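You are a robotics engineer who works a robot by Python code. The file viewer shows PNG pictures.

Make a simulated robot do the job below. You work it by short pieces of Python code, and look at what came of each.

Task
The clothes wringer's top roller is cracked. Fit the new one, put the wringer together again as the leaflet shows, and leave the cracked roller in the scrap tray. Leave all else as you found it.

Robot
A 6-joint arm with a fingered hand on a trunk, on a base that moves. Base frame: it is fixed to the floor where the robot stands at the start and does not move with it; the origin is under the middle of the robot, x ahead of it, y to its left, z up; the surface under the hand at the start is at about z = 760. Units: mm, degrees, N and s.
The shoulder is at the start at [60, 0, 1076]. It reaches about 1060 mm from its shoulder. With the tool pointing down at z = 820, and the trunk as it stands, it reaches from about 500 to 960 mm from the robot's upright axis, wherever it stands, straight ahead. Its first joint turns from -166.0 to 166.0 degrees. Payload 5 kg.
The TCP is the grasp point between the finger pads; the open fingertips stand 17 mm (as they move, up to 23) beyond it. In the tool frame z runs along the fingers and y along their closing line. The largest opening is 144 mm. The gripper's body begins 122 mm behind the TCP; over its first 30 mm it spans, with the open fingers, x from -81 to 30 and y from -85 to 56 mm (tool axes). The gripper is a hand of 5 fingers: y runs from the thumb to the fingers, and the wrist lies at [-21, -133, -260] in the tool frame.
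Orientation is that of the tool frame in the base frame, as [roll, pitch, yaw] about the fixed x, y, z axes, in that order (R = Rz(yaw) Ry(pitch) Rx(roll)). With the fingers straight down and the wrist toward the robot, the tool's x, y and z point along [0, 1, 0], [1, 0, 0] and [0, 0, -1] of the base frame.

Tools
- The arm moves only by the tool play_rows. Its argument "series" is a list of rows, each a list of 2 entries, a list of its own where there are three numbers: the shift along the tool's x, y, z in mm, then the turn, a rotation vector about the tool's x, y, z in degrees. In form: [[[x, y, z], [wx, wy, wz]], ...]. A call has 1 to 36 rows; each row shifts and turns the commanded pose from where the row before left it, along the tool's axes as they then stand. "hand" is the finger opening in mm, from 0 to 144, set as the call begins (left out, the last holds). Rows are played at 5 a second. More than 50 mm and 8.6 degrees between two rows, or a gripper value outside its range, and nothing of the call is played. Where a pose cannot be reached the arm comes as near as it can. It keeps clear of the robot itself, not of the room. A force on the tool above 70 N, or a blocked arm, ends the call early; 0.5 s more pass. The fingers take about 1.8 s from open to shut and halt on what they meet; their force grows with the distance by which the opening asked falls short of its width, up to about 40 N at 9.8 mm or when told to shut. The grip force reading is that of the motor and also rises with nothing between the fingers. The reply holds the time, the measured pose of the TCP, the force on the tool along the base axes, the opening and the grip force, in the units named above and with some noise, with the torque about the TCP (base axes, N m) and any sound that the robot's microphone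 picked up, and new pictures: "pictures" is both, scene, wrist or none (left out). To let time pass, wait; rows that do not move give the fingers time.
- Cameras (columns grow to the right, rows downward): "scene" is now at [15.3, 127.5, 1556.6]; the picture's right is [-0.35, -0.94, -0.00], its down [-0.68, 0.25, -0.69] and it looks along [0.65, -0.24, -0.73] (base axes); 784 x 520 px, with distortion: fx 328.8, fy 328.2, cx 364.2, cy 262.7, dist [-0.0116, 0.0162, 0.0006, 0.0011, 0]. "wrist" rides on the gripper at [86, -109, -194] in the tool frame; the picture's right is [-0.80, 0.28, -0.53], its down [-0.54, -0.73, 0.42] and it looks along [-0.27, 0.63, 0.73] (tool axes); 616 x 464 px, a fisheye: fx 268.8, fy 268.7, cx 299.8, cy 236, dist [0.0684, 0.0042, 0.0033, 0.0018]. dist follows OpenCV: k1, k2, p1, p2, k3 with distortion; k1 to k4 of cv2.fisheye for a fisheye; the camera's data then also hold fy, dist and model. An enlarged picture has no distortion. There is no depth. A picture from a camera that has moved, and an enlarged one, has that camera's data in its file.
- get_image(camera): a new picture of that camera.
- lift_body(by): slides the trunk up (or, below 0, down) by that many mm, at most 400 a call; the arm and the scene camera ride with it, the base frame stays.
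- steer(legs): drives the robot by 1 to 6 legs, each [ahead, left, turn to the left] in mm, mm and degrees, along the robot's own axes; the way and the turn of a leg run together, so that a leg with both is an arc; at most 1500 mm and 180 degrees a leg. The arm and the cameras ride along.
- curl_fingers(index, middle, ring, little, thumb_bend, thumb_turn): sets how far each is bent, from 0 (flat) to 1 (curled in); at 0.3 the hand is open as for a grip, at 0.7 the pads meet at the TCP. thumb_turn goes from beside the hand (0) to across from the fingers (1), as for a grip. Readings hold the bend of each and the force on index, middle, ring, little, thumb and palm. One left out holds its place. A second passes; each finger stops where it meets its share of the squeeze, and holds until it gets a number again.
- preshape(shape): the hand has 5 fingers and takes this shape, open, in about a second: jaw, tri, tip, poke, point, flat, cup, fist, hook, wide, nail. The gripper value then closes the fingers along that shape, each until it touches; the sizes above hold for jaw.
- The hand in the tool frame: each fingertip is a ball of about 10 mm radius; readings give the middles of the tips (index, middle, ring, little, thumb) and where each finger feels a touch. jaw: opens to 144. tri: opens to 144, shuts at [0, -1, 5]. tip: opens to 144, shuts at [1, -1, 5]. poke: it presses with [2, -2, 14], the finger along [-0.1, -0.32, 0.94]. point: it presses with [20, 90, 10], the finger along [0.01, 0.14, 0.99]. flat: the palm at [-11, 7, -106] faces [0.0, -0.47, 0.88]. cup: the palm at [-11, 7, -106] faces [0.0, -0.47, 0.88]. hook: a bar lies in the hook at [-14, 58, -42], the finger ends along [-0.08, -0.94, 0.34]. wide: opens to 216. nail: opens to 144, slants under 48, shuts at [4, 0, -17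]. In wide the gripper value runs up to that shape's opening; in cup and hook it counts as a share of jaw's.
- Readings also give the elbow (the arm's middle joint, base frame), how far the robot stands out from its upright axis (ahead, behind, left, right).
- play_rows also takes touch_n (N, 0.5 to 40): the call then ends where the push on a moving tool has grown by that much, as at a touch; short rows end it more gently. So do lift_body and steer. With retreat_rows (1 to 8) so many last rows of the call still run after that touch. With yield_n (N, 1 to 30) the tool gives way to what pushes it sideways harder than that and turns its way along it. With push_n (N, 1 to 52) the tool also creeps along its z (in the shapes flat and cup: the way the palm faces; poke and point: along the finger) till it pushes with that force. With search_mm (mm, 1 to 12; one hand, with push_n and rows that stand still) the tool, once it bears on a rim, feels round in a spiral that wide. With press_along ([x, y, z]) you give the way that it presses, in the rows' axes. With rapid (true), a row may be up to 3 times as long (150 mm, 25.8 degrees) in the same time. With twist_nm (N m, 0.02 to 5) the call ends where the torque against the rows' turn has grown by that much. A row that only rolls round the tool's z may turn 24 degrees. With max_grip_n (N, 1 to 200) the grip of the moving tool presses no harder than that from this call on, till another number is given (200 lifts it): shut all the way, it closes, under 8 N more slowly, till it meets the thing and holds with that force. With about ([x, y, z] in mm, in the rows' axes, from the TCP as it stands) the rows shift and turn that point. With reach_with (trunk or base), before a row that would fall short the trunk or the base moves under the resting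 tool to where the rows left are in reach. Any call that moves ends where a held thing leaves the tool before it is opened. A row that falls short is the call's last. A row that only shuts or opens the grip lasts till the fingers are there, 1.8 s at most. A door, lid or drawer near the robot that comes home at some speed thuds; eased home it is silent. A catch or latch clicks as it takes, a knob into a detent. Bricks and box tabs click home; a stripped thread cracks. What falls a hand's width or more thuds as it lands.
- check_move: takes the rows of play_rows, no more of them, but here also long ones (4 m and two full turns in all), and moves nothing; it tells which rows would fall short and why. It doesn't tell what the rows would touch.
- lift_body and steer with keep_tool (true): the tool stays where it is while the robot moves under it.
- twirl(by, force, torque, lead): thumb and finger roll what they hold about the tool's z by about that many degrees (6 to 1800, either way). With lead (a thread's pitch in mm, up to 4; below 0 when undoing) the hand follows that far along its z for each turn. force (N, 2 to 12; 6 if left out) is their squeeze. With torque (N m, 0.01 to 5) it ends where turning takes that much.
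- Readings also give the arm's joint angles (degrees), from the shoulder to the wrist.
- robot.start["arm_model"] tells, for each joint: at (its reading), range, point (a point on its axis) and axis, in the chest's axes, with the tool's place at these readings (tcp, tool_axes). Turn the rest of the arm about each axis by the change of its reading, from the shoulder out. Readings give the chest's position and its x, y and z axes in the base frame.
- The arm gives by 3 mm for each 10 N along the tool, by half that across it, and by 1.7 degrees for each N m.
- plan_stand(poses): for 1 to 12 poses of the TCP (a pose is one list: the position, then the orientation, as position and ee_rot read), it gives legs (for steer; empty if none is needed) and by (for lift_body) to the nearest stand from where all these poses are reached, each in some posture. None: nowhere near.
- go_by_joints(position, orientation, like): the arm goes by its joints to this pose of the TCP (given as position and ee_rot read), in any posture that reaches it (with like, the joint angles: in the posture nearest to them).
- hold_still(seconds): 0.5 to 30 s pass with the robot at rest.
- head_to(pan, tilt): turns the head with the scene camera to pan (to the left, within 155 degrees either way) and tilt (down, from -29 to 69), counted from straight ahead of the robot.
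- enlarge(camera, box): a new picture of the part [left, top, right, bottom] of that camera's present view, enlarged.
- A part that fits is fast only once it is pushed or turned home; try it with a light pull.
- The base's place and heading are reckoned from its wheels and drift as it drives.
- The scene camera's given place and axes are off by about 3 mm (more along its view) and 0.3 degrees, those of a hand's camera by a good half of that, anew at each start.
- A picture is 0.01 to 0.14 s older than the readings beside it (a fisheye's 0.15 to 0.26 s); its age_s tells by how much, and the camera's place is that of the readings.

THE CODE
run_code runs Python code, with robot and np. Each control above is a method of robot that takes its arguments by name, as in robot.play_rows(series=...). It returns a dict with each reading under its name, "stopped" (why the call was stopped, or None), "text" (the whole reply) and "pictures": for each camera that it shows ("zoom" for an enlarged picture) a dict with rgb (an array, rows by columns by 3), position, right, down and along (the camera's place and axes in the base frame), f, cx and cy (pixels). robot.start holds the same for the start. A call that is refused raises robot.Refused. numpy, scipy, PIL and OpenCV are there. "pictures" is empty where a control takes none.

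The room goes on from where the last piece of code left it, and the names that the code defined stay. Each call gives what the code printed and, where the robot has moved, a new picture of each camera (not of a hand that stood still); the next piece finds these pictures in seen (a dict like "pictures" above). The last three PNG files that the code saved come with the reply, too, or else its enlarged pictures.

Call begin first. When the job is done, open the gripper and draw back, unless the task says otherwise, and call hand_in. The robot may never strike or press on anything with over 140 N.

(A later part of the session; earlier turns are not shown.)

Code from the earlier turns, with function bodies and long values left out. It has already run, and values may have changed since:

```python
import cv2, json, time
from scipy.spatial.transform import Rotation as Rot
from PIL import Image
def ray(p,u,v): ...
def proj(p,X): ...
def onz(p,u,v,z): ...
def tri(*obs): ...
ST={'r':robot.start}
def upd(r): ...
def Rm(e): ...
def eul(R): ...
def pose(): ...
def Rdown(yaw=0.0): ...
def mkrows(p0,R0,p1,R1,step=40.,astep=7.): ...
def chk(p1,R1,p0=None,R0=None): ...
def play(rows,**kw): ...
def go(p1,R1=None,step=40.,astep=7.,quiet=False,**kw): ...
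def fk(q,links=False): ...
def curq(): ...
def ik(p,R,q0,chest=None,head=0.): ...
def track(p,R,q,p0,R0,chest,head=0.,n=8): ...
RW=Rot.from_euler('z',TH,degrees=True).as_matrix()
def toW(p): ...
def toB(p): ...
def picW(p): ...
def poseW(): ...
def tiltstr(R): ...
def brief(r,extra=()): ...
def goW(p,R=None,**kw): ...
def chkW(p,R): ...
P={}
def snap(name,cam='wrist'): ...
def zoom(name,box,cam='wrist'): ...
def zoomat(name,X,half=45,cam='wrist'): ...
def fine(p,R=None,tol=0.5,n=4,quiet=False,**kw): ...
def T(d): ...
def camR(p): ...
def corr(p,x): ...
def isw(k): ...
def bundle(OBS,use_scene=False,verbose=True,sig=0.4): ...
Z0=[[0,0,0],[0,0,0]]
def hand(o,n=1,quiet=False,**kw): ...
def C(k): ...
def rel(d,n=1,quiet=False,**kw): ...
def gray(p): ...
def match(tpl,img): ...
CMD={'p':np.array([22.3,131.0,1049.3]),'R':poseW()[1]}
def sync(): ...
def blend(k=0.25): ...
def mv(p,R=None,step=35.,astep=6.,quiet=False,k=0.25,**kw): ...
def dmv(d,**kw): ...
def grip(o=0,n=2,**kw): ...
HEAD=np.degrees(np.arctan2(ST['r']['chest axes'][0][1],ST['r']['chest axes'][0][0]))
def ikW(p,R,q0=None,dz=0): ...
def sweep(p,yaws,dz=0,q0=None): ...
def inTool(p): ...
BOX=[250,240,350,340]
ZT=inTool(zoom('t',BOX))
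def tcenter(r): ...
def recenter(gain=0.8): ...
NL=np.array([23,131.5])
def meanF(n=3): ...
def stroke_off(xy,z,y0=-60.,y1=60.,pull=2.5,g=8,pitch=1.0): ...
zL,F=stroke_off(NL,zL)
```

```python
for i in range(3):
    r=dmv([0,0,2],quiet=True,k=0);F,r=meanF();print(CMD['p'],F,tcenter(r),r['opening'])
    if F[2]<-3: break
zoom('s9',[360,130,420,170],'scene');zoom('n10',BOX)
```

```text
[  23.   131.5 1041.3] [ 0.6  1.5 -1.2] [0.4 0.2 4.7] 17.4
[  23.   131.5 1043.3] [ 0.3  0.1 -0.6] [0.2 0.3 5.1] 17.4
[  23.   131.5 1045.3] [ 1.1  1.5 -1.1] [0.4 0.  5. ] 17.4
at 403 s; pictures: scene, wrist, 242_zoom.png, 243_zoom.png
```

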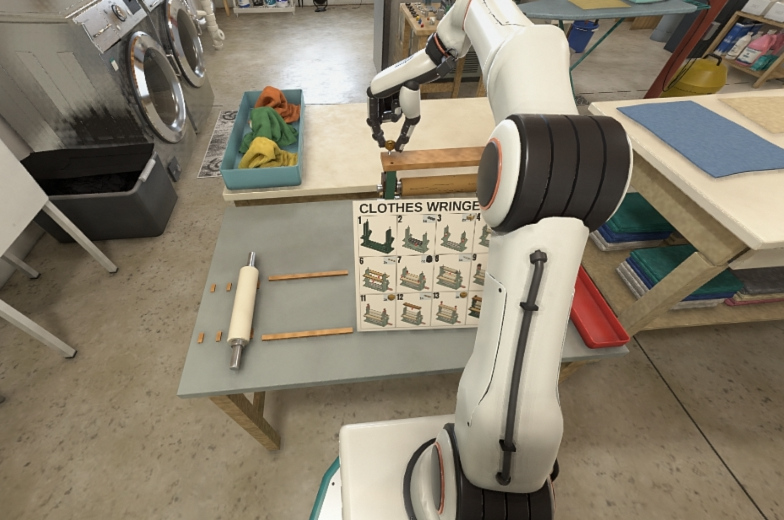

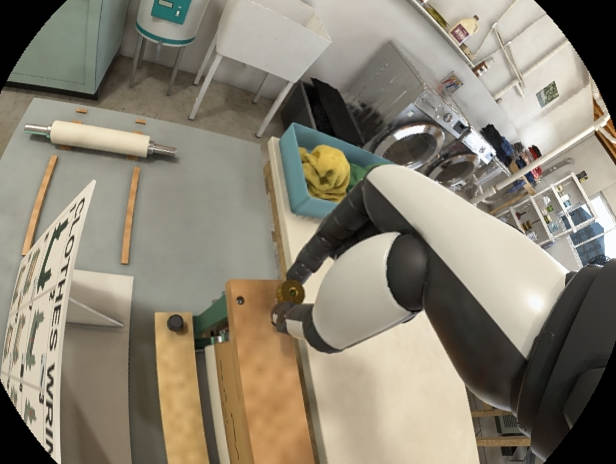

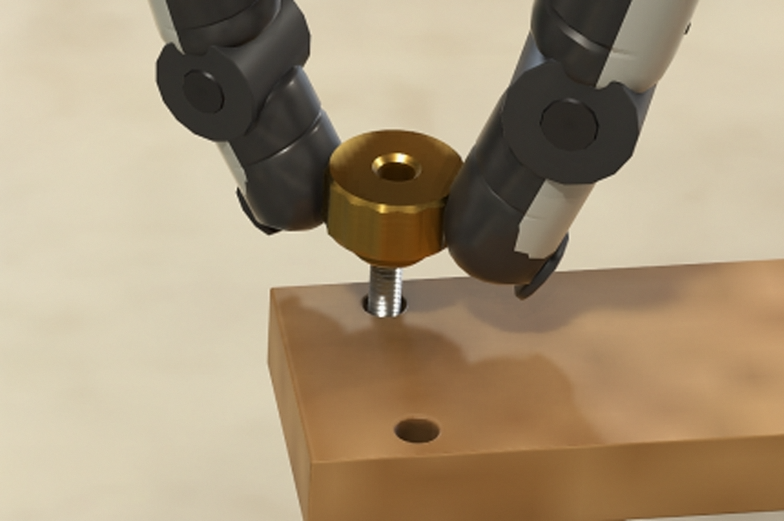

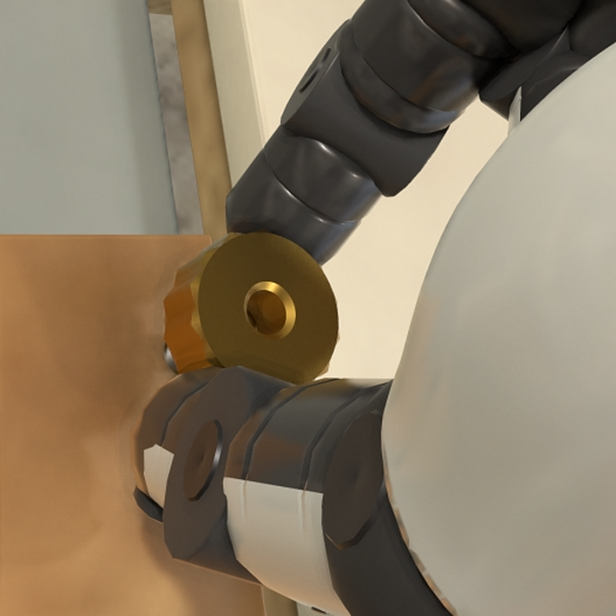

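```python
r=dmv([0,0,12],step=4,k=0.1)
r=dmv([0,0,40])
S=snap('s10','scene')
zoom('s10a',[165,200,365,400],'scene')
for n,(u,v) in dict(TL=(355,264),BL=(359,366),TR=(524,259),BR=(510,360)).items(): print(n,onz(C('s4'),u,v,1026 if n[0]=='T' else 760))
for n,(u,v,z) in dict(bat1a=(283,317,768),bat1b=(350,312,768),bat2a=(279,370,768),bat2b=(355,365,768),tFL=(243,250,760),tNL=(213,421,760),cNL=(241,236,760),trayNL=(551,376,785),trayNR=(582,375,785),trayFR=(530,271,785)).items(): print(n,onz(C('s4'),u,v,z))
for p in ([60,330,778],[60,450,778],[-10,520,778],[120,400,778]):
    print(p);sweep(p,[60,30,0,-30,-60,-90])
```

```text
t=404 W=[  22.9  130.6 1057.3] yaw=59.8 z=(0.003,-0.002) F=[-0.5 -0.3 -0.4] T=[0.02, -0.01, -0.01] open=18.5 grip=7.8 ff=[7.7, 0.1, 0.0, 0.0, 7.5, 0.0] | touch: [[0.5, 12.2, 6.3], None, None, None, [0.1, -12.0, 4.2]]
t=405 W=[  22.   129.5 1095.4] yaw=59.8 z=(0.003,-0.002) F=[-0.  -0.4 -1.8] T=[-0.02, 0.04, -0.01] open=18.5 grip=8.2 ff=[7.6, 0.1, 0.0, 0.1, 7.7, 0.1] | touch: [[1.6, 12.0, 6.1], None, None, None, [-0.3, -11.9, 4.1]]
TL [-154.1  229.6 1026. ]
BL [-302.6  233.5  760. ]
TR [-171.7 -188.4 1026. ]
BR [-319.6 -190.8  760. ]
bat1a [-133.1  453.9  768. ]
bat1b [-131.9  248.9  768. ]
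bat2a [-299.6  452.4  768. ]
bat2b [-302.1  244.4  768. ]
tFL [164.2 621.6 760. ]
tNL [-414.9  608.2  760. ]
cNL [236.9 640.1 760. ]
trayNL [-381.1 -270.2  785. ]
trayNR [-384.9 -353.1  785. ]
trayFR [ -32.5 -358.3  785. ]
[60, 330, 778]
    60 [ -9.   42.9  76.7  29.3  50.7 -91.4] 0.0
    30 [-13.8  35.7  88.8  20.3  25.1 -44.2] 0.0
    0 [-20.5  34.5  90.8 -39.8  26.6  41.1] 0.0
    -30 [-26.3  39.6  82.3 -58.9  52.7  71.5] 0.0
    -60 [-28.9  50.2  63.9 -63.7  83.6  80.4] 0.0
    -90 [-28.5  69.8  28.6 -75.6 124.   75.1] 0.0
[60, 450, 778]
    60 [-19.1  48.   67.8  24.7  47.3 -76.5] 0.0
    30 [-24.3  41.7  78.7   1.7  26.6 -18.9] 0.0
    0 [-30.6  42.4  77.5 -44.9  37.3  46.8] 0.0
    -30 [-35.2  50.1  64.1 -59.1  66.   68.2] 0.0
    -60 [-36.9  67.9  32.1 -69.5 104.3  69. ] 0.0
    -90 [-36.   78.8  11.8 -80.  132.8  72.4] 40.6
[-10, 520, 778]
    60 [-27.2  41.8  78.5  27.1  38.  -69. ] 0.0
    30 [-33.1  37.5  85.8 -11.6  22.9   2.3] 0.0
    0 [-39.4  39.7  82.  -52.   41.2  58.6] 0.0
    -30 [-43.5  48.3  67.2 -61.3  70.8  74.3] 0.0
    -60 [-44.5  65.   37.4 -70.  107.7  74.7] 0.0
    -90 [-42.9  78.7  11.8 -83.4 141.   72.8] 34.0
[120, 400, 778]
    60 [-13.8  56.9  52.   19.7  57.3 -79.4] 0.0
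    30 [-18.3  48.   67.8   6.1  33.1 -30.4] 0.0
    0 [-24.3  47.5  68.7 -37.4  37.6  34.3] 0.0
    -30 [-29.1  55.   55.4 -56.6  65.1  60.3] 0.0
    -60 [-31.3  78.9  11.8 -71.9 108.8  56.9] 6.6
    -90 [-30.9  78.9  11.8 -76.4 124.6  73.5] 56.5
at 405 s; pictures: scene, wrist, 248_zoom.png
```

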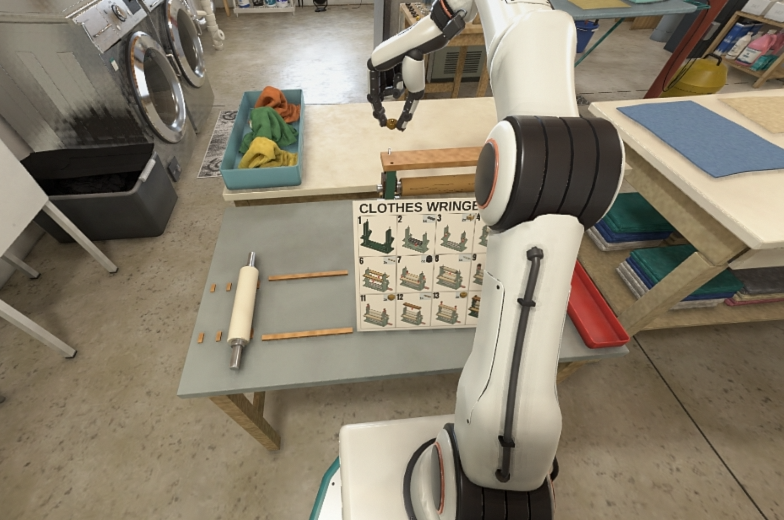

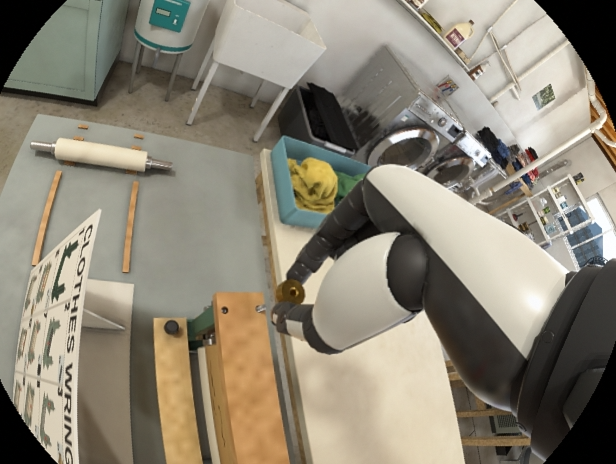

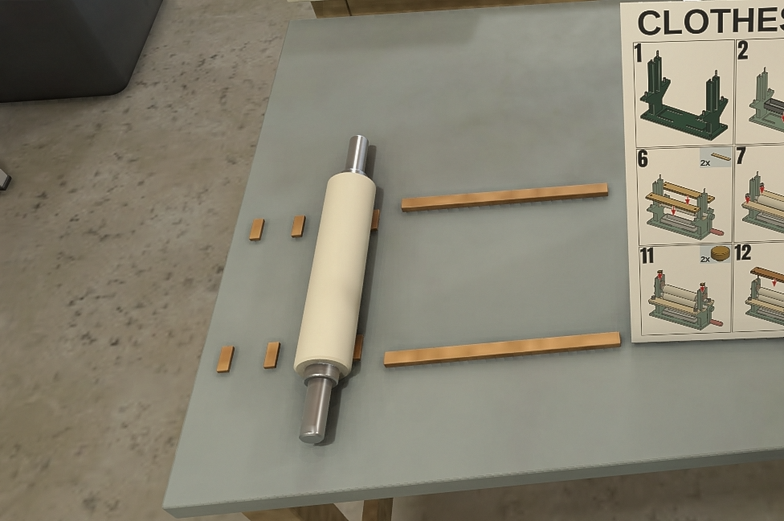

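```python
def rect(A,B,Cc,D,n=14):
    A,B,Cc,D=map(np.array,(A,B,Cc,D));return np.array([(A*(1-s)+B*s)*(1-t)+(Cc*(1-s)+D*s)*t for s in np.linspace(0,1,n*2) for t in np.linspace(0,1,n)])
OB={'leaf':rect([-154,230,1026],[-171,-190,1026],[-303,234,760],[-320,-191,760]),
    'wr':np.array([[a,l,z] for a in(-28,30) for l in np.linspace(-160,160,17) for z in(900,960,1030)]+[[a,l,z] for a in(-85,85) for l in np.linspace(-150,150,11) for z in (890,)]),
    'bin':np.array([[a,l,900] for a in(240,300,400) for l in np.linspace(400,660,8)])}
def segd(A,B,Pts):
    d=B-A;t=np.clip((Pts-A)@d/(d@d+1e-9),0,1);return np.linalg.norm(Pts-(A+t[:,None]*d),axis=1).min()
def clear(q,dz=0):
    p,R,L=fk(q,True);ch=np.array(ST['r']['chest position'])+[0,0,dz];Rc=Rot.from_euler('z',HEAD,degrees=True).as_matrix()
    f=lambda x: toW(ch+Rc@x)
    L=[f(x) for x in L];tp=lambda v: f(p+R@np.array(v,float))
    segs=[('upper',L[1],L[2],75),('fore',L[2],L[3],70),('fore2',L[3],L[4],60),('wr',L[4],L[5],55),('wr2',L[5],tp([-21,-80,-185]),55),('palm',tp([-21,-80,-185]),tp([-21,10,-100]),60),('cam',tp([86,-109,-194]),tp([0,-109,-220]),35),('thumb',tp([0,-60,-130]),tp([0,-50,-50]),35)]
    out={}
    for k,Pts in OB.items():
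        out[k]=min((round(segd(A,B,Pts)-r),n) for n,A,B,r in segs)
    return out
def plan(way,dz=0,q=None,start=None):
    q=curq() if q is None else q
    p0,R0=(CMD['p'],CMD['R']) if start is None else (np.array(start[0],float),Rdown(start[1]))
    for p,R in way:
        p=np.array(p,float);R=Rdown(R) if np.isscalar(R) else R
        rv=Rot.from_matrix(R0.T@R).as_rotvec();n=int(max(2,np.linalg.norm(p-p0)/50,np.degrees(np.linalg.norm(rv))/10))
        em=0;cm={};j6=999
        for i in range(1,n+1):
            q,e=ikW(p0+(p-p0)*i/n,R0@Rot.from_rotvec(rv*i/n).as_matrix(),q,dz);em=max(e,em);j6=min(j6,abs(q[4]))
            for k,v in clear(q,dz).items(): cm[k]=min(cm.get(k,(999,'')),v)
        print(p,tiltstr(R).split()[0],q,'err %.1f minJ6 %.0f'%(em,j6),cm);p0,R0=p,R
    return q
for tgt,y in (([90,520],0),([90,520],-20),([90,450],-20),([90,380],-20),([20,520],-20),([20,450],-20),([20,380],-20),([20,320],-30),([90,320],-30)):
    print(tgt);plan([([*tgt,1095],y),([*tgt,778],y)])
```

```text
[90, 520]
[  90.  520. 1095.] yaw=0.0 [-34.2  55.3  11.8 -48.4  93.8   4.2] err 24.3 minJ6 71 {'leaf': (164, 'thumb'), 'wr': (85, 'thumb'), 'bin': (267, 'palm')}
[ 90. 520. 778.] yaw=0.0 [-34.2  53.9  57.3 -43.6  48.   40.6] err 7.3 minJ6 48 {'leaf': (126, 'fore'), 'wr': (237, 'fore2'), 'bin': (82, 'palm')}
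[90, 520]
[  90.  520. 1095.] yaw=-20.0 [-37.3  56.   11.8 -62.4 102.   20.7] err 42.2 minJ6 69 {'leaf': (162, 'thumb'), 'wr': (85, 'thumb'), 'bin': (271, 'palm')}
[ 90. 520. 778.] yaw=-20.0 [-37.2  60.9  44.8 -55.4  68.2  54.1] err 25.7 minJ6 68 {'leaf': (133, 'fore'), 'wr': (259, 'fore'), 'bin': (90, 'palm')}
[90, 450]
[  90.  450. 1095.] yaw=-20.0 [-32.6  54.8  11.8 -61.9 105.2  14.2] err 16.7 minJ6 68 {'leaf': (163, 'thumb'), 'wr': (85, 'thumb'), 'bin': (271, 'palm')}
[ 90. 450. 778.] yaw=-20.0 [-32.6  51.4  61.8 -54.5  57.9  58.8] err 0.0 minJ6 58 {'leaf': (117, 'fore2'), 'wr': (214, 'palm'), 'bin': (90, 'palm')}
[90, 380]
[  90.  380. 1095.] yaw=-20.0 [-27.5  45.   27.8 -56.5  97.6  15.9] err 0.0 minJ6 67 {'leaf': (163, 'thumb'), 'wr': (85, 'thumb'), 'bin': (273, 'palm')}
[ 90. 380. 778.] yaw=-20.0 [-27.5  44.9  73.1 -54.   49.9  60.6] err 0.0 minJ6 50 {'leaf': (81, 'fore2'), 'wr': (147, 'palm'), 'bin': (96, 'palm')}
[20, 520]
[  20.  520. 1095.] yaw=-20.0 [-40.8  54.3  11.8 -68.8 112.7  16.5] err 8.0 minJ6 66 {'leaf': (147, 'thumb'), 'wr': (83, 'thumb'), 'bin': (302, 'palm')}
[ 20. 520. 778.] yaw=-20.0 [-40.8  48.7  66.5 -58.   61.8  66.6] err 0.0 minJ6 62 {'leaf': (179, 'fore'), 'wr': (277, 'palm'), 'bin': (159, 'palm')}
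[20, 450]
[  20.  450. 1095.] yaw=-20.0 [-36.   36.4  42.2 -59.6  96.2  26.7] err 0.0 minJ6 65 {'leaf': (143, 'thumb'), 'wr': (83, 'thumb'), 'bin': (304, 'palm')}
[ 20. 450. 778.] yaw=-20.0 [-36.   41.3  79.4 -58.3  53.6  69.9] err 0.0 minJ6 54 {'leaf': (141, 'fore2'), 'wr': (207, 'palm'), 'bin': (159, 'palm')}
[20, 380]
[  20.  380. 1095.] yaw=-20.0 [-30.6  26.6  57.4 -54.5  86.7  28.5] err 0.0 minJ6 64 {'leaf': (142, 'thumb'), 'wr': (82, 'thumb'), 'bin': (309, 'palm')}
[ 20. 380. 778.] yaw=-20.0 [-30.6  35.5  89.2 -58.7  46.4  71.4] err 0.0 minJ6 46 {'leaf': (93, 'fore2'), 'wr': (137, 'palm'), 'bin': (163, 'palm')}
[20, 320]
[  20.  320. 1095.] yaw=-30.0 [-27.1  23.9  61.3 -58.   89.5  33.8] err 0.0 minJ6 64 {'leaf': (139, 'thumb'), 'wr': (82, 'thumb'), 'bin': (323, 'palm')}
[ 20. 320. 778.] yaw=-30.0 [-27.1  33.7  92.1 -61.1  50.1  77.1] err 0.0 minJ6 50 {'leaf': (64, 'fore2'), 'wr': (77, 'palm'), 'bin': (186, 'palm')}
[90, 320]
[  90.  320. 1095.] yaw=-30.0 [-24.3  40.3  35.7 -59.5  97.9  23.1] err 0.0 minJ6 66 {'leaf': (163, 'thumb'), 'wr': (85, 'thumb'), 'bin': (282, 'thumb')}
[ 90. 320. 778.] yaw=-30.0 [-24.3  43.2  76.2 -57.2  53.5  67.1] err 0.0 minJ6 54 {'leaf': (59, 'fore2'), 'wr': (87, 'palm'), 'bin': (125, 'palm')}
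at 405 s; pictures: none, as the robot has not moved
```

```python
PARK={'nutL':(110,350),'nutR':(110,410)}
r=mv([20,330,1095],-30.)
r=mv([*PARK['nutL'],830],-30.)
r=mv([*PARK['nutL'],790],-30.,step=15)
zoom('n11',BOX)
r=mv([*PARK['nutL'],770],-30.,step=1.5,touch_n=1.5)
zoom('n12',BOX)
```

```text
t=409 W=[  20.1  330.6 1096.3] yaw=-30.1 z=(-0.004,0.000) F=[-0.6  0.1 -0.7] T=[-0.02, 0.02, -0.01] open=18.5 grip=8.3 ff=[7.4, 0.1, 0.0, 0.1, 7.4, 0.1] | touch: [[1.3, 12.1, 5.4], None, None, None, [0.3, -12.0, 4.0]]
t=411 W=[109.1 349.7 829.3] yaw=-30.1 z=(-0.001,-0.002) F=[-0.3  0.3 -1.2] T=[0.01, 0.01, -0.01] open=18.5 grip=7.5 ff=[7.6, 0.0, 0.1, 0.0, 7.5, 0.1] | touch: [[1.7, 11.4, 5.7], None, None, None, [0.0, -11.6, 4.4]]
t=412 W=[110.6 349.5 790.8] yaw=-30.1 z=(-0.001,-0.002) F=[-0.   0.2  0.1] T=[-0.03, -0.04, 0.05] open=18.5 grip=8.0 ff=[7.5, 0.1, 0.0, 0.0, 7.6, 0.0] | touch: [[1.6, 12.7, 6.2], None, None, None, [0.2, -11.5, 3.8]]
t=415 W=[111.2 347.6 777.4] yaw=-30.1 z=(0.001,-0.002) F=[ 0.5 -1.2  1. ] T=[-0.01, -0.03, -0.01] open=18.1 grip=8.0 ff=[8.6, 0.0, 0.1, 0.0, 7.5, 0.0] STOP:stopped in row 11: the force on the tool changed by as much as was asked; the commanded pose now lies on the row's line, as far along as the tool got | touch: [[1.2, 13.0, 6.5], None, None, None, [0.2, -12.6, 4.3]] | stopped in row 11: the force on the tool changed by as much as was asked; the commanded pose now lies on the row's line, as far along as the tool got
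at 415 s; pictures: scene, wrist, 253_zoom.png, 255_zoom.png
```

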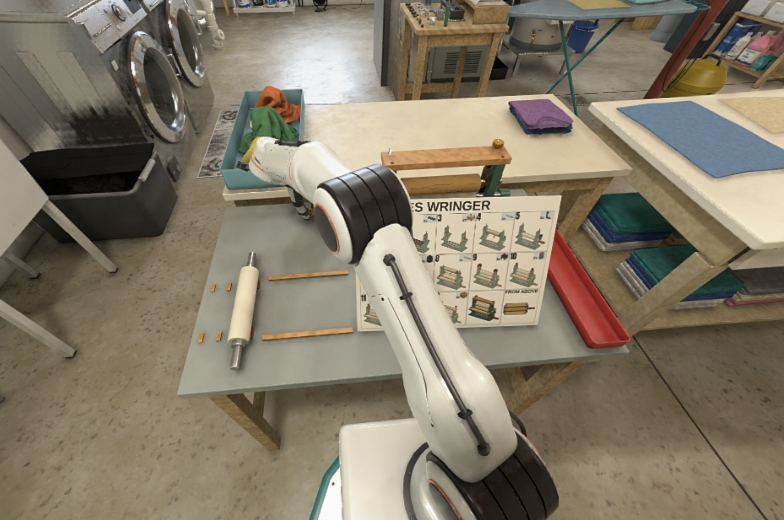

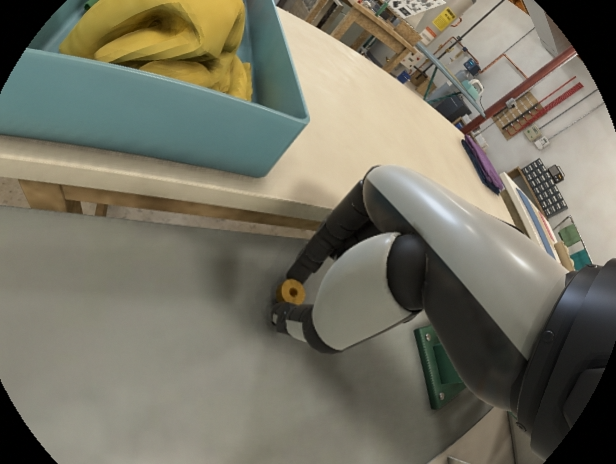

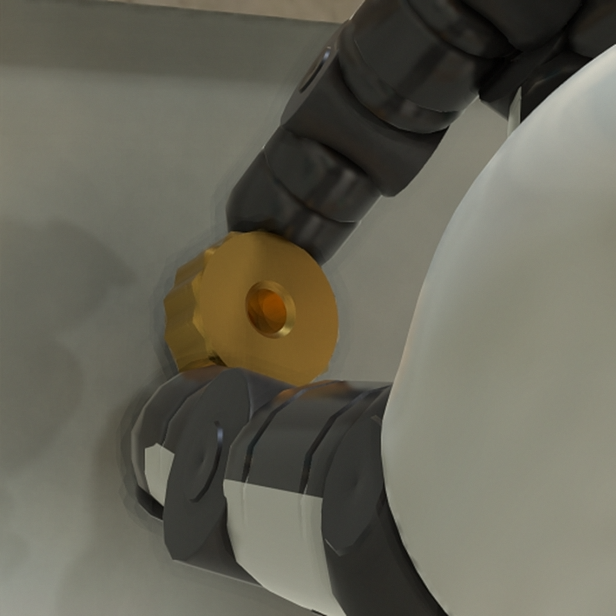

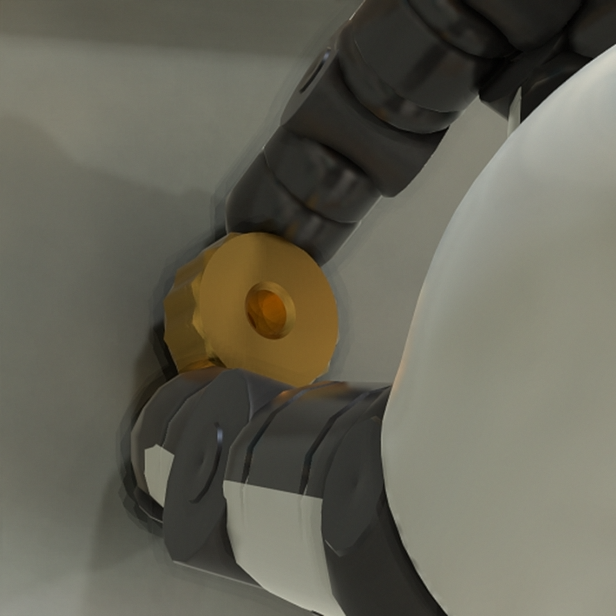

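```python
def mv(p,R=None,step=35.,astep=6.,quiet=False,k=0.15,**kw):
    if R is None: R=CMD.get('Rt',CMD['R'])
    if np.isscalar(R): R=Rdown(R)
    CMD['Rt']=R
    p=np.array(p,float);p0=CMD['p'].copy()
    rows=mkrows(CMD['p'],CMD['R'],p,R,step,astep)
    r=play(rows,**kw)
    st=r.get('stopped')
    if st and "on the row's line" in st and np.linalg.norm(p-p0)>1e-3 and Rot.from_matrix(CMD['R'].T@R).magnitude()<0.02:
        d=(p-p0)/np.linalg.norm(p-p0);CMD['p']=p0+d*((poseW()[0]-p0)@d);CMD['R']=R
    elif st or 'push_n' in kw or 'yield_n' in kw: sync()
    else:
        CMD['p'],CMD['R']=p,R
        if k: blend(k)
    if not quiet: brief(r)
    return r
def brief(r,extra=()):
    p=toW(r['position']);R=RW.T@Rm(r['ee_rot'])
    s='t=%.0f W=%s %s F=%s T=%s open=%s ff=%s'%(r['time'],p,tiltstr(R),RW.T@np.array(r['wrist_force']),[round(float(x),2) for x in RW.T@np.array(r['wrist_torque'])],r['opening'],r['finger forces'])
    if r.get('stopped'): s+=' STOP:'+str(r['stopped'])[:110]
    for k in r:
        if k not in robot.start and k!='pictures' and not k.startswith('joints allow') and not k.startswith('stopped'): s+=' | %s: %s'%(k,r[k])
    for k in extra: s+=' | %s: %s'%(k,r.get(k))
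    print(s)
CMD['p']=np.array([110,350,777.4]);CMD['R']=Rdown(-30)
hand(30,2);hand(42,2)
zoom('n13',BOX)
r=mv([*PARK['nutL'],840],-30.,step=15)
zoomat('n14',[*PARK['nutL'],770],40)
r=mv([20,330,1095],-30.)
plan([([23,-128.5,1095],-20.),([23,-128.5,1040],-20.)])
sweep([23,-128.5,1037],[-80,-60,0,30,40,50])
```

```text
t=416 W=[111.7 347.6 777.5] yaw=-30.1 z=(0.001,-0.002) F=[ 0.6 -0.3  0.7] T=[-0.02, -0.05, -0.01] open=30.0 ff=[0.7, 0.0, 0.0, 0.0, 0.1, 0.1] | mean force: [-0.11, 0.13, 0.75] | touch: [[3.9, 29.3, 17.4], None, None, None, None] | fingertips: [[0.2, 26.1, 5.8], [-11.8, -3.2, -82.5], [-35.7, -7.4, -92.7], [-51.4, -7.3, -99.8], [-0.1, -27.1, 5.1]]
t=418 W=[111.1 348.6 778.3] yaw=-30.1 z=(0.001,-0.002) F=[-0.6 -0.4  1.3] T=[-0.06, -0.05, 0.02] open=41.1 ff=[0.6, 0.0, 0.1, 0.0, 0.0, 0.0] | mean force: [-0.04, -0.14, 0.42] | touch: [[4.2, 35.2, 17.7], None, None, None, None] | fingertips: [[-1.0, 32.3, 5.8], [-12.3, -5.6, -67.7], [-35.9, -9.3, -78.2], [-51.1, -12.2, -87.1], [-0.5, -32.3, 4.0]]
t=419 W=[110.6 349.6 839.4] yaw=-30.1 z=(0.001,-0.002) F=[ 1.  -1.3 -0.2] T=[-0.02, 0.01, 0.05] open=43.0 ff=[0.1, 0.0, 0.0, 0.1, 0.0, 0.1]
t=421 W=[  19.2  330.3 1096.6] yaw=-30.1 z=(0.002,-0.001) F=[-0.2 -0.6  0.1] T=[-0.02, 0.01, 0.0] open=43.0 ff=[0.1, 0.1, 0.1, 0.1, 0.0, 0.0]
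[  23.  -128.5 1095. ] yaw=-20.0 [ 21.8  18.1  69.4 -16.6  65.1 -19.6] err 0.0 minJ6 64 {'leaf': (142, 'thumb'), 'wr': (80, 'thumb'), 'bin': (336, 'palm')}
[  23.  -128.5 1040. ] yaw=-20.0 [ 21.8  17.4  78.  -13.5  55.6 -16.8] err 0.0 minJ6 56 {'leaf': (122, 'thumb'), 'wr': (26, 'thumb'), 'bin': (568, 'cam')}
    -80 [  9.8  28.4  62.9 -63.1  92.4  47.3] 0.0
    -60 [ 12.7  21.4  73.  -50.5  73.3  35.8] 0.0
    0 [ 26.2  20.6  74.    2.6  61.9 -49.8] 0.0
    30 [ 30.3  31.6  58.    7.8  86.6 -90.3] 0.0
    40 [  30.8   37.    49.5    5.3   97.6 -102. ] 0.0
    50 [  31.    44.    38.     0.5  110.8 -113.8] 0.0
at 421 s; pictures: scene, wrist, 259_zoom.png, 262_zoom.png
```

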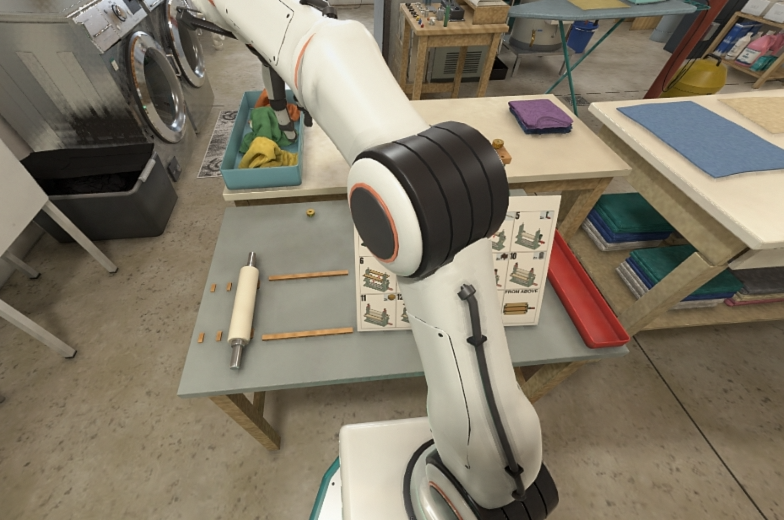

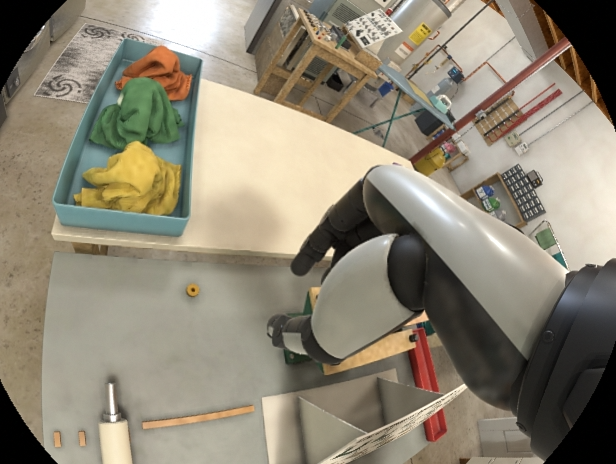

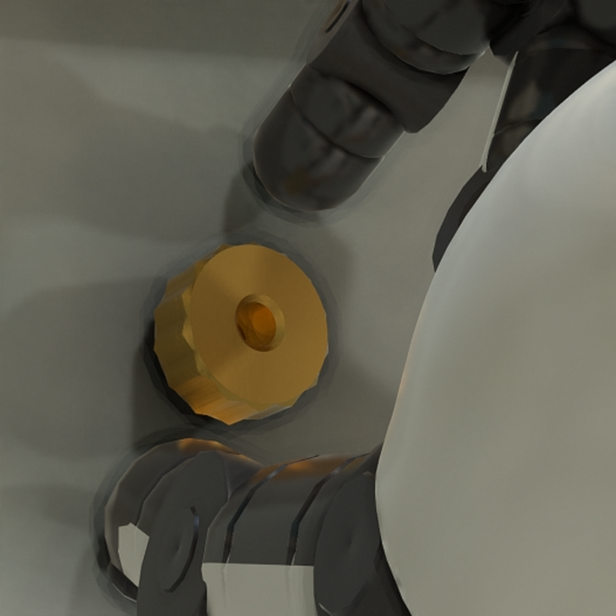

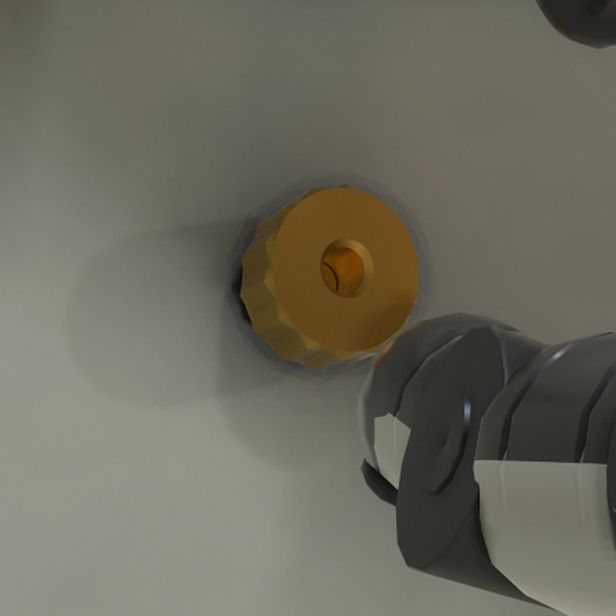

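```python
print(onz(ZT,271,309,-1.6),onz(ZT,270,313,1.7),onz(ZT,269,308,1.7))
def withcmd(p):
    q=dict(p);R=CMD['R'];q['position']=CMD['p']+R@ZT['position']
    for k in('right','down','along'): q[k]=R@ZT[k]
    return q
def zc(name,box=None):
    zoom(name,BOX if box is None else box);P[name]=withcmd(P[name]);return P[name]
def zcat(name,X,half=45):
    zoomat(name,X,half);P[name]=withcmd(P[name]);return P[name]
def mark(name,pts,fn='mark.png'):
    p=P[name];im=np.ascontiguousarray(p['rgb']).copy()
    for X in pts:
        u,v=proj(p,X);cv2.drawMarker(im,(int(round(u)),int(round(v))),(255,0,255),cv2.MARKER_CROSS,12,1)
    Image.fromarray(im).save(fn)
NR=np.array([22.5,-128.5])
r=mv([*NR,1095],-20.)
r=mv([*NR,1050],-20.,step=15)
z=zc('r1');print(proj(z,[*NR,1033.7]))
```

```text
[ 1.1 -0.7 -1.6] [-0.4  0.4  1.7] [0.  1.1 1.7]
t=424 W=[  23.7 -131.7 1095.3] yaw=-19.9 z=(0.001,0.007) F=[-0.5 -0.1 -0.3] T=[-0.0, -0.03, -0.02] open=43.0 ff=[0.0, 0.1, 0.0, 0.0, 0.0, 0.1]
t=426 W=[  23.4 -129.6 1050.9] yaw=-19.9 z=(0.004,0.002) F=[0.2 0.  0. ] T=[0.0, 0.0, 0.0] open=43.0 ff=[0.1, 0.1, 0.0, 0.0, 0.0, 0.0]
[217. 340.]
at 426 s; pictures: scene, wrist, 267_zoom.png
```

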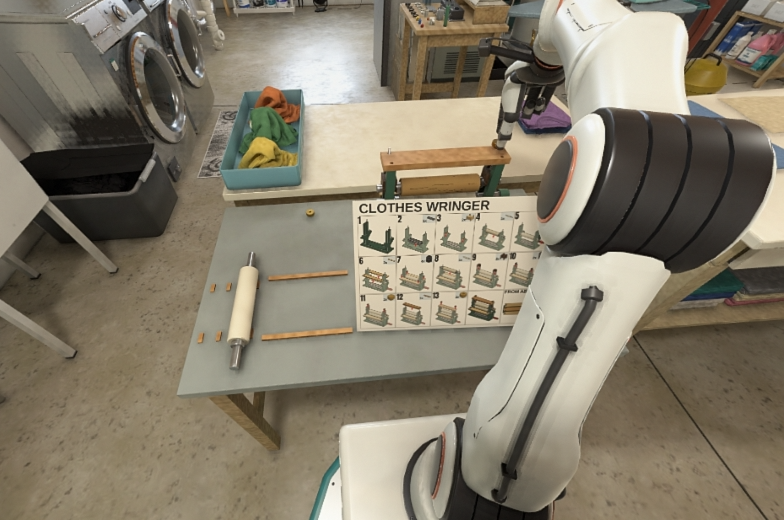

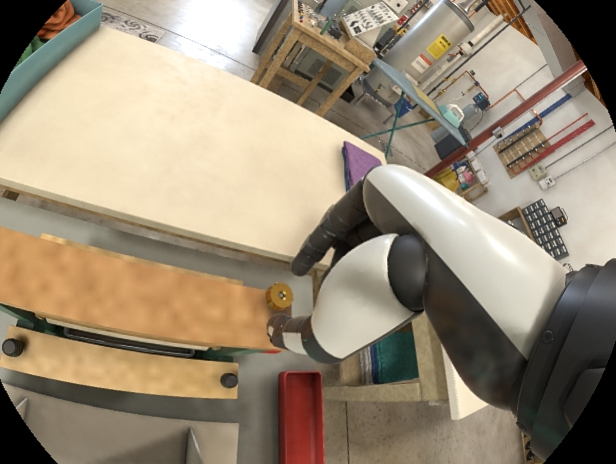

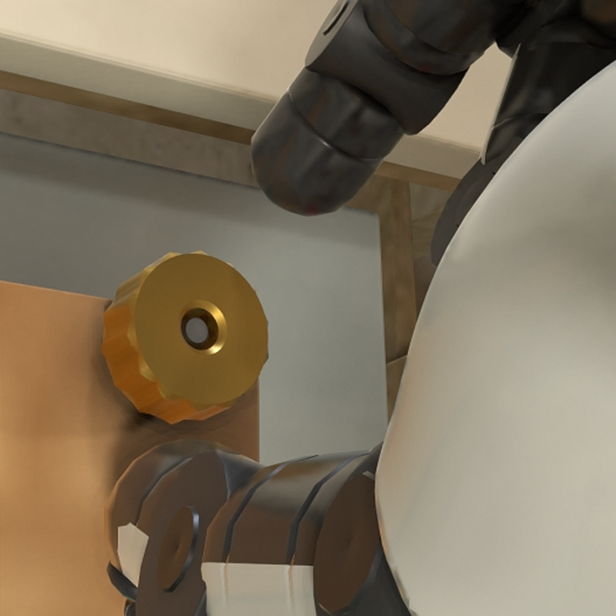

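```python
X=onz(P['r1'],204,326,1033.7);print(X,CMD['p'])
NR=X[:2].copy()
r=mv([*NR,1043],-20.,k=0)
r=mv([*NR,1035.3],-20.,step=3,touch_n=3,k=0)
r=grip(0,max_grip_n=6);print(tcenter(r))
z=zc('r2');print(proj(z,[*NR,1033.7]))
```

```text
[  24.4 -126.1 1033.7] [  22.6 -128.7 1050.1]
t=427 W=[  25.9 -126.5 1042.6] yaw=-19.9 z=(0.002,0.001) F=[-0.4  0.1  0. ] T=[-0.03, 0.04, 0.02] open=43.0 ff=[0.0, 0.0, 0.0, 0.0, 0.0, 0.0]
t=428 W=[  25.4 -126.1 1035.1] yaw=-19.9 z=(0.003,0.003) F=[-0.1  0.1 -0.1] T=[0.02, -0.03, -0.03] open=43.0 ff=[0.1, 0.0, 0.1, 0.0, 0.1, 0.0]
t=430 W=[  25.2 -125.9 1035.2] yaw=-20.0 z=(0.002,-0.001) F=[-0.5  0.8  0.8] T=[0.01, -0.01, -0.06] open=19.5 ff=[5.0, 0.0, 0.0, 0.0, 5.9, 0.1] | mean force: [-0.32, 0.19, 0.45] | touch: [[0.9, 13.3, 6.4], None, None, None, [0.4, -10.7, 4.1]]
   tips [1.4, 21.2, 6.1] [0.3, -20.5, 3.4]
[0.7 1.3 5.2]
[267.1 313.9]
at 430 s; pictures: scene, wrist, 272_zoom.png
```

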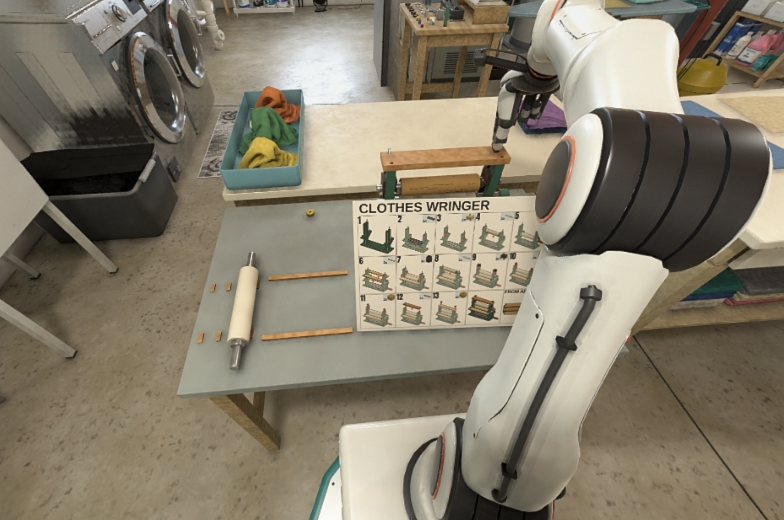

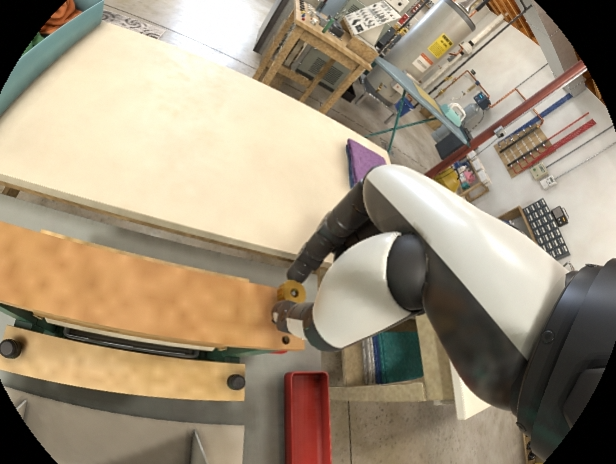

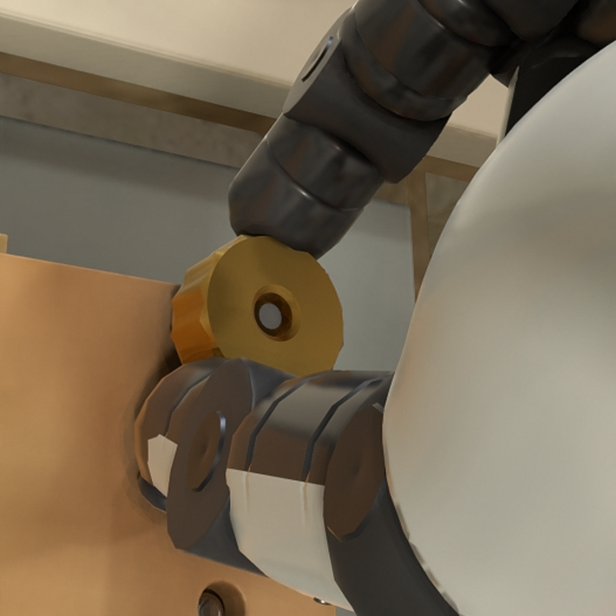

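```python
X=onz(P['r2'],277,312,1033.7);print(X)
NR=X[:2].copy()
hand(42,2,quiet=True)
zoom('s11',[470,128,530,168],'scene')
zR=1035.3
for i in range(6):
    _,F=stroke_off(NR,zR,-85.,35.,pull=0,g=10)
    hand(42,2,quiet=True)
mv([*NR,zR],-20.,astep=8.4,k=0.05)
zc('r3');zoom('s12',[470,128,530,168],'scene')
```

```text
[  25.  -127.8 1033.7]
z=1035.6 c=[-0.5 -0.2  5.3] open=20.4/18.4 Fturn=[-1.8  0.1  0.3] Tz=0.02 pullF=None c2=[ 0.3 -0.8  4.7]
z=1035.6 c=[-0.6  0.6  5. ] open=16.5/15.8 Fturn=[-0.1  2.   0.1] Tz=-0.02 pullF=None c2=[ 0.8 -0.9  5.5]
z=1035.6 c=[0.3 0.7 5. ] open=21.7/21.6 Fturn=[-3.6  1.5 -0.6] Tz=-0.04 pullF=None c2=[-0.5 -0.2  4.9]
z=1035.6 c=[1.2 1.1 4.8] open=21.6/21.9 Fturn=[ 1.  -2.5 -0.4] Tz=-0.03 pullF=None c2=[0.4 0.2 4.3]
z=1035.6 c=[-0.3  0.   5. ] open=21.8/21.4 Fturn=[-3.9  0.7  1.1] Tz=-0.01 pullF=None c2=[ 1.4 -0.7  4.5]
z=1035.6 c=[0.2 0.9 4.9] open=22.2/23.2 Fturn=[-3.1  1.1  0.6] Tz=-0.01 pullF=None c2=[ 1.8 -0.7  4.3]
t=496 W=[  27.6 -125.7 1035.7] yaw=-20.1 z=(-0.000,0.000) F=[ 0.2 -0.5  0.3] T=[0.01, -0.03, -0.04] open=44.6 ff=[0.1, 0.0, 0.1, 0.1, 0.1, 0.1]
at 495 s; pictures: scene, wrist, 275_zoom.png, 301_zoom.png, 302_zoom.png
```

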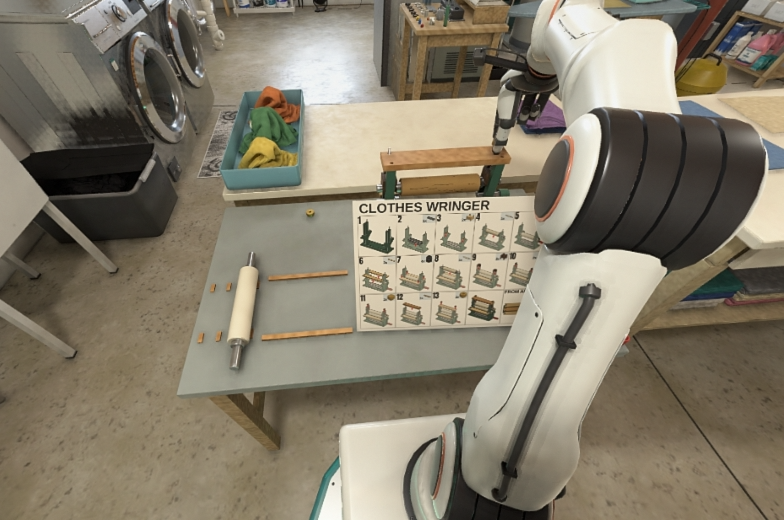

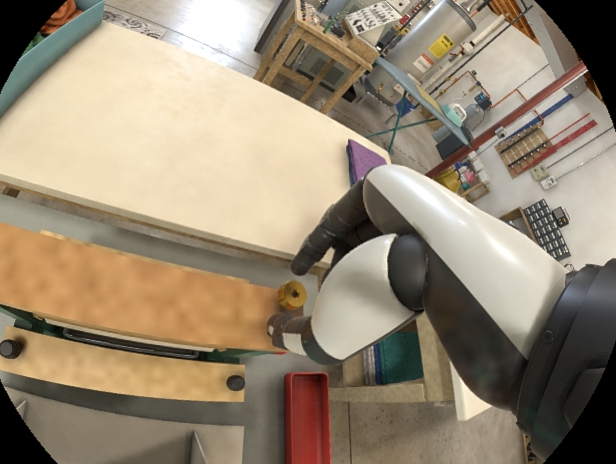

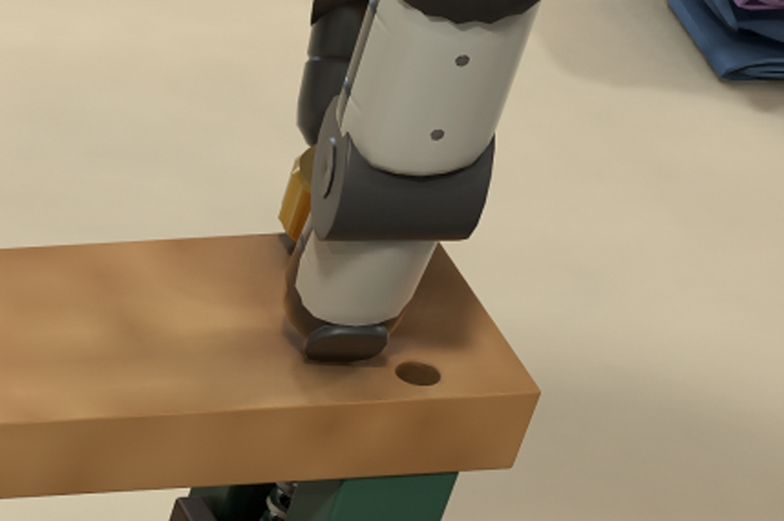

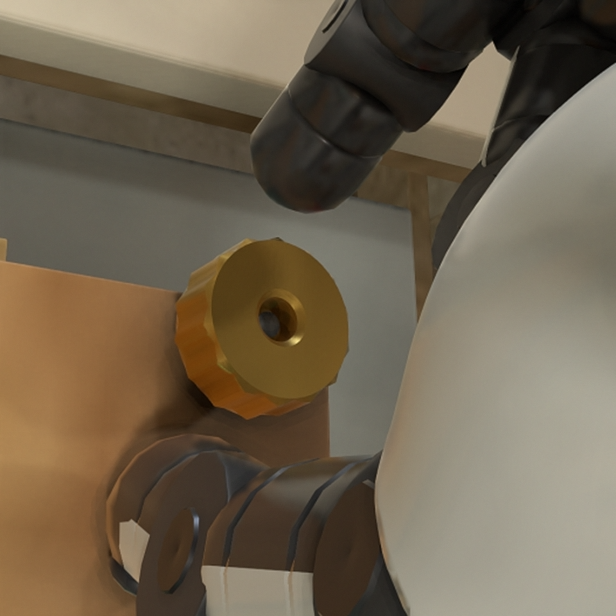

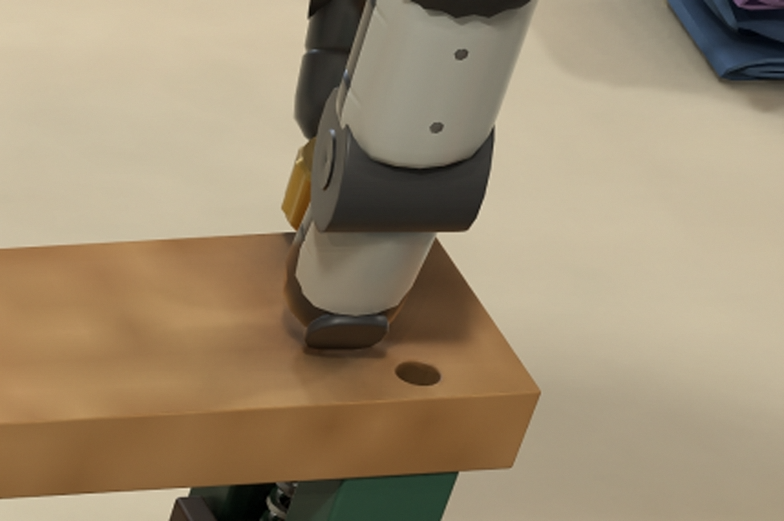

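```python
X=onz(P['r3'],281,317,1035.7);print(X,CMD['p'])
CMD['p'][:2]+=NR-X[:2]
for i in range(9):
    zR=1035.3+max(0,i-3)*0.33
    _,F=stroke_off(NR,zR,-85.,35.,pull=2.5 if i>=5 else 0,g=8)
    if F is not None and F[2]>-2.0: print('free?');break
    hand(42,2,quiet=True)
zc('r4');zoom('s13',[470,128,530,168],'scene')
```

```text
[  24.3 -128.8 1035.7] [  25.1 -127.7 1035.3]
z=1035.6 c=[ 0.5 -1.2  4.9] open=22.1/21.5 Fturn=[ 3.  -0.2  0.8] Tz=0.02 pullF=None c2=[ 0.7 -0.2  5.1]
z=1035.6 c=[1.1 0.2 4.7] open=21.3/19.5 Fturn=[ 0.8 -0.   0. ] Tz=-0.02 pullF=None c2=[0.1 0.  5. ]
z=1035.6 c=[1.  0.9 4.4] open=20.6/21.1 Fturn=[-0.4 -0.7  0.8] Tz=-0.01 pullF=None c2=[0.3 0.7 4.7]
z=1035.6 c=[ 0.7 -0.5  4.8] open=20.6/19.8 Fturn=[3.3 1.3 0.1] Tz=-0.05 pullF=None c2=[ 0.3 -0.1  4.8]
z=1036.0 c=[ 0.5 -0.5  5.5] open=19.7/17.6 Fturn=[-0.4  2.6  0. ] Tz=-0.03 pullF=None c2=[0.9 0.2 5. ]
z=1036.3 c=[-0.4 -1.   4.8] open=18.1/19.4 Fturn=[ 4.6  0.8 -1.6] Tz=0.00 pullF=[ 4.3  1.3 -3.9] c2=[-0.1 -0.   5.5]
z=1036.6 c=[-0.1 -1.2  5.1] open=22.6/20.5 Fturn=[ 1.1  1.  -0.5] Tz=0.00 pullF=[ 1.4  1.5 -0.4] c2=[1.2 0.  5.1]
free?
at 572 s; pictures: scene, wrist, 335_zoom.png, 336_zoom.png
```

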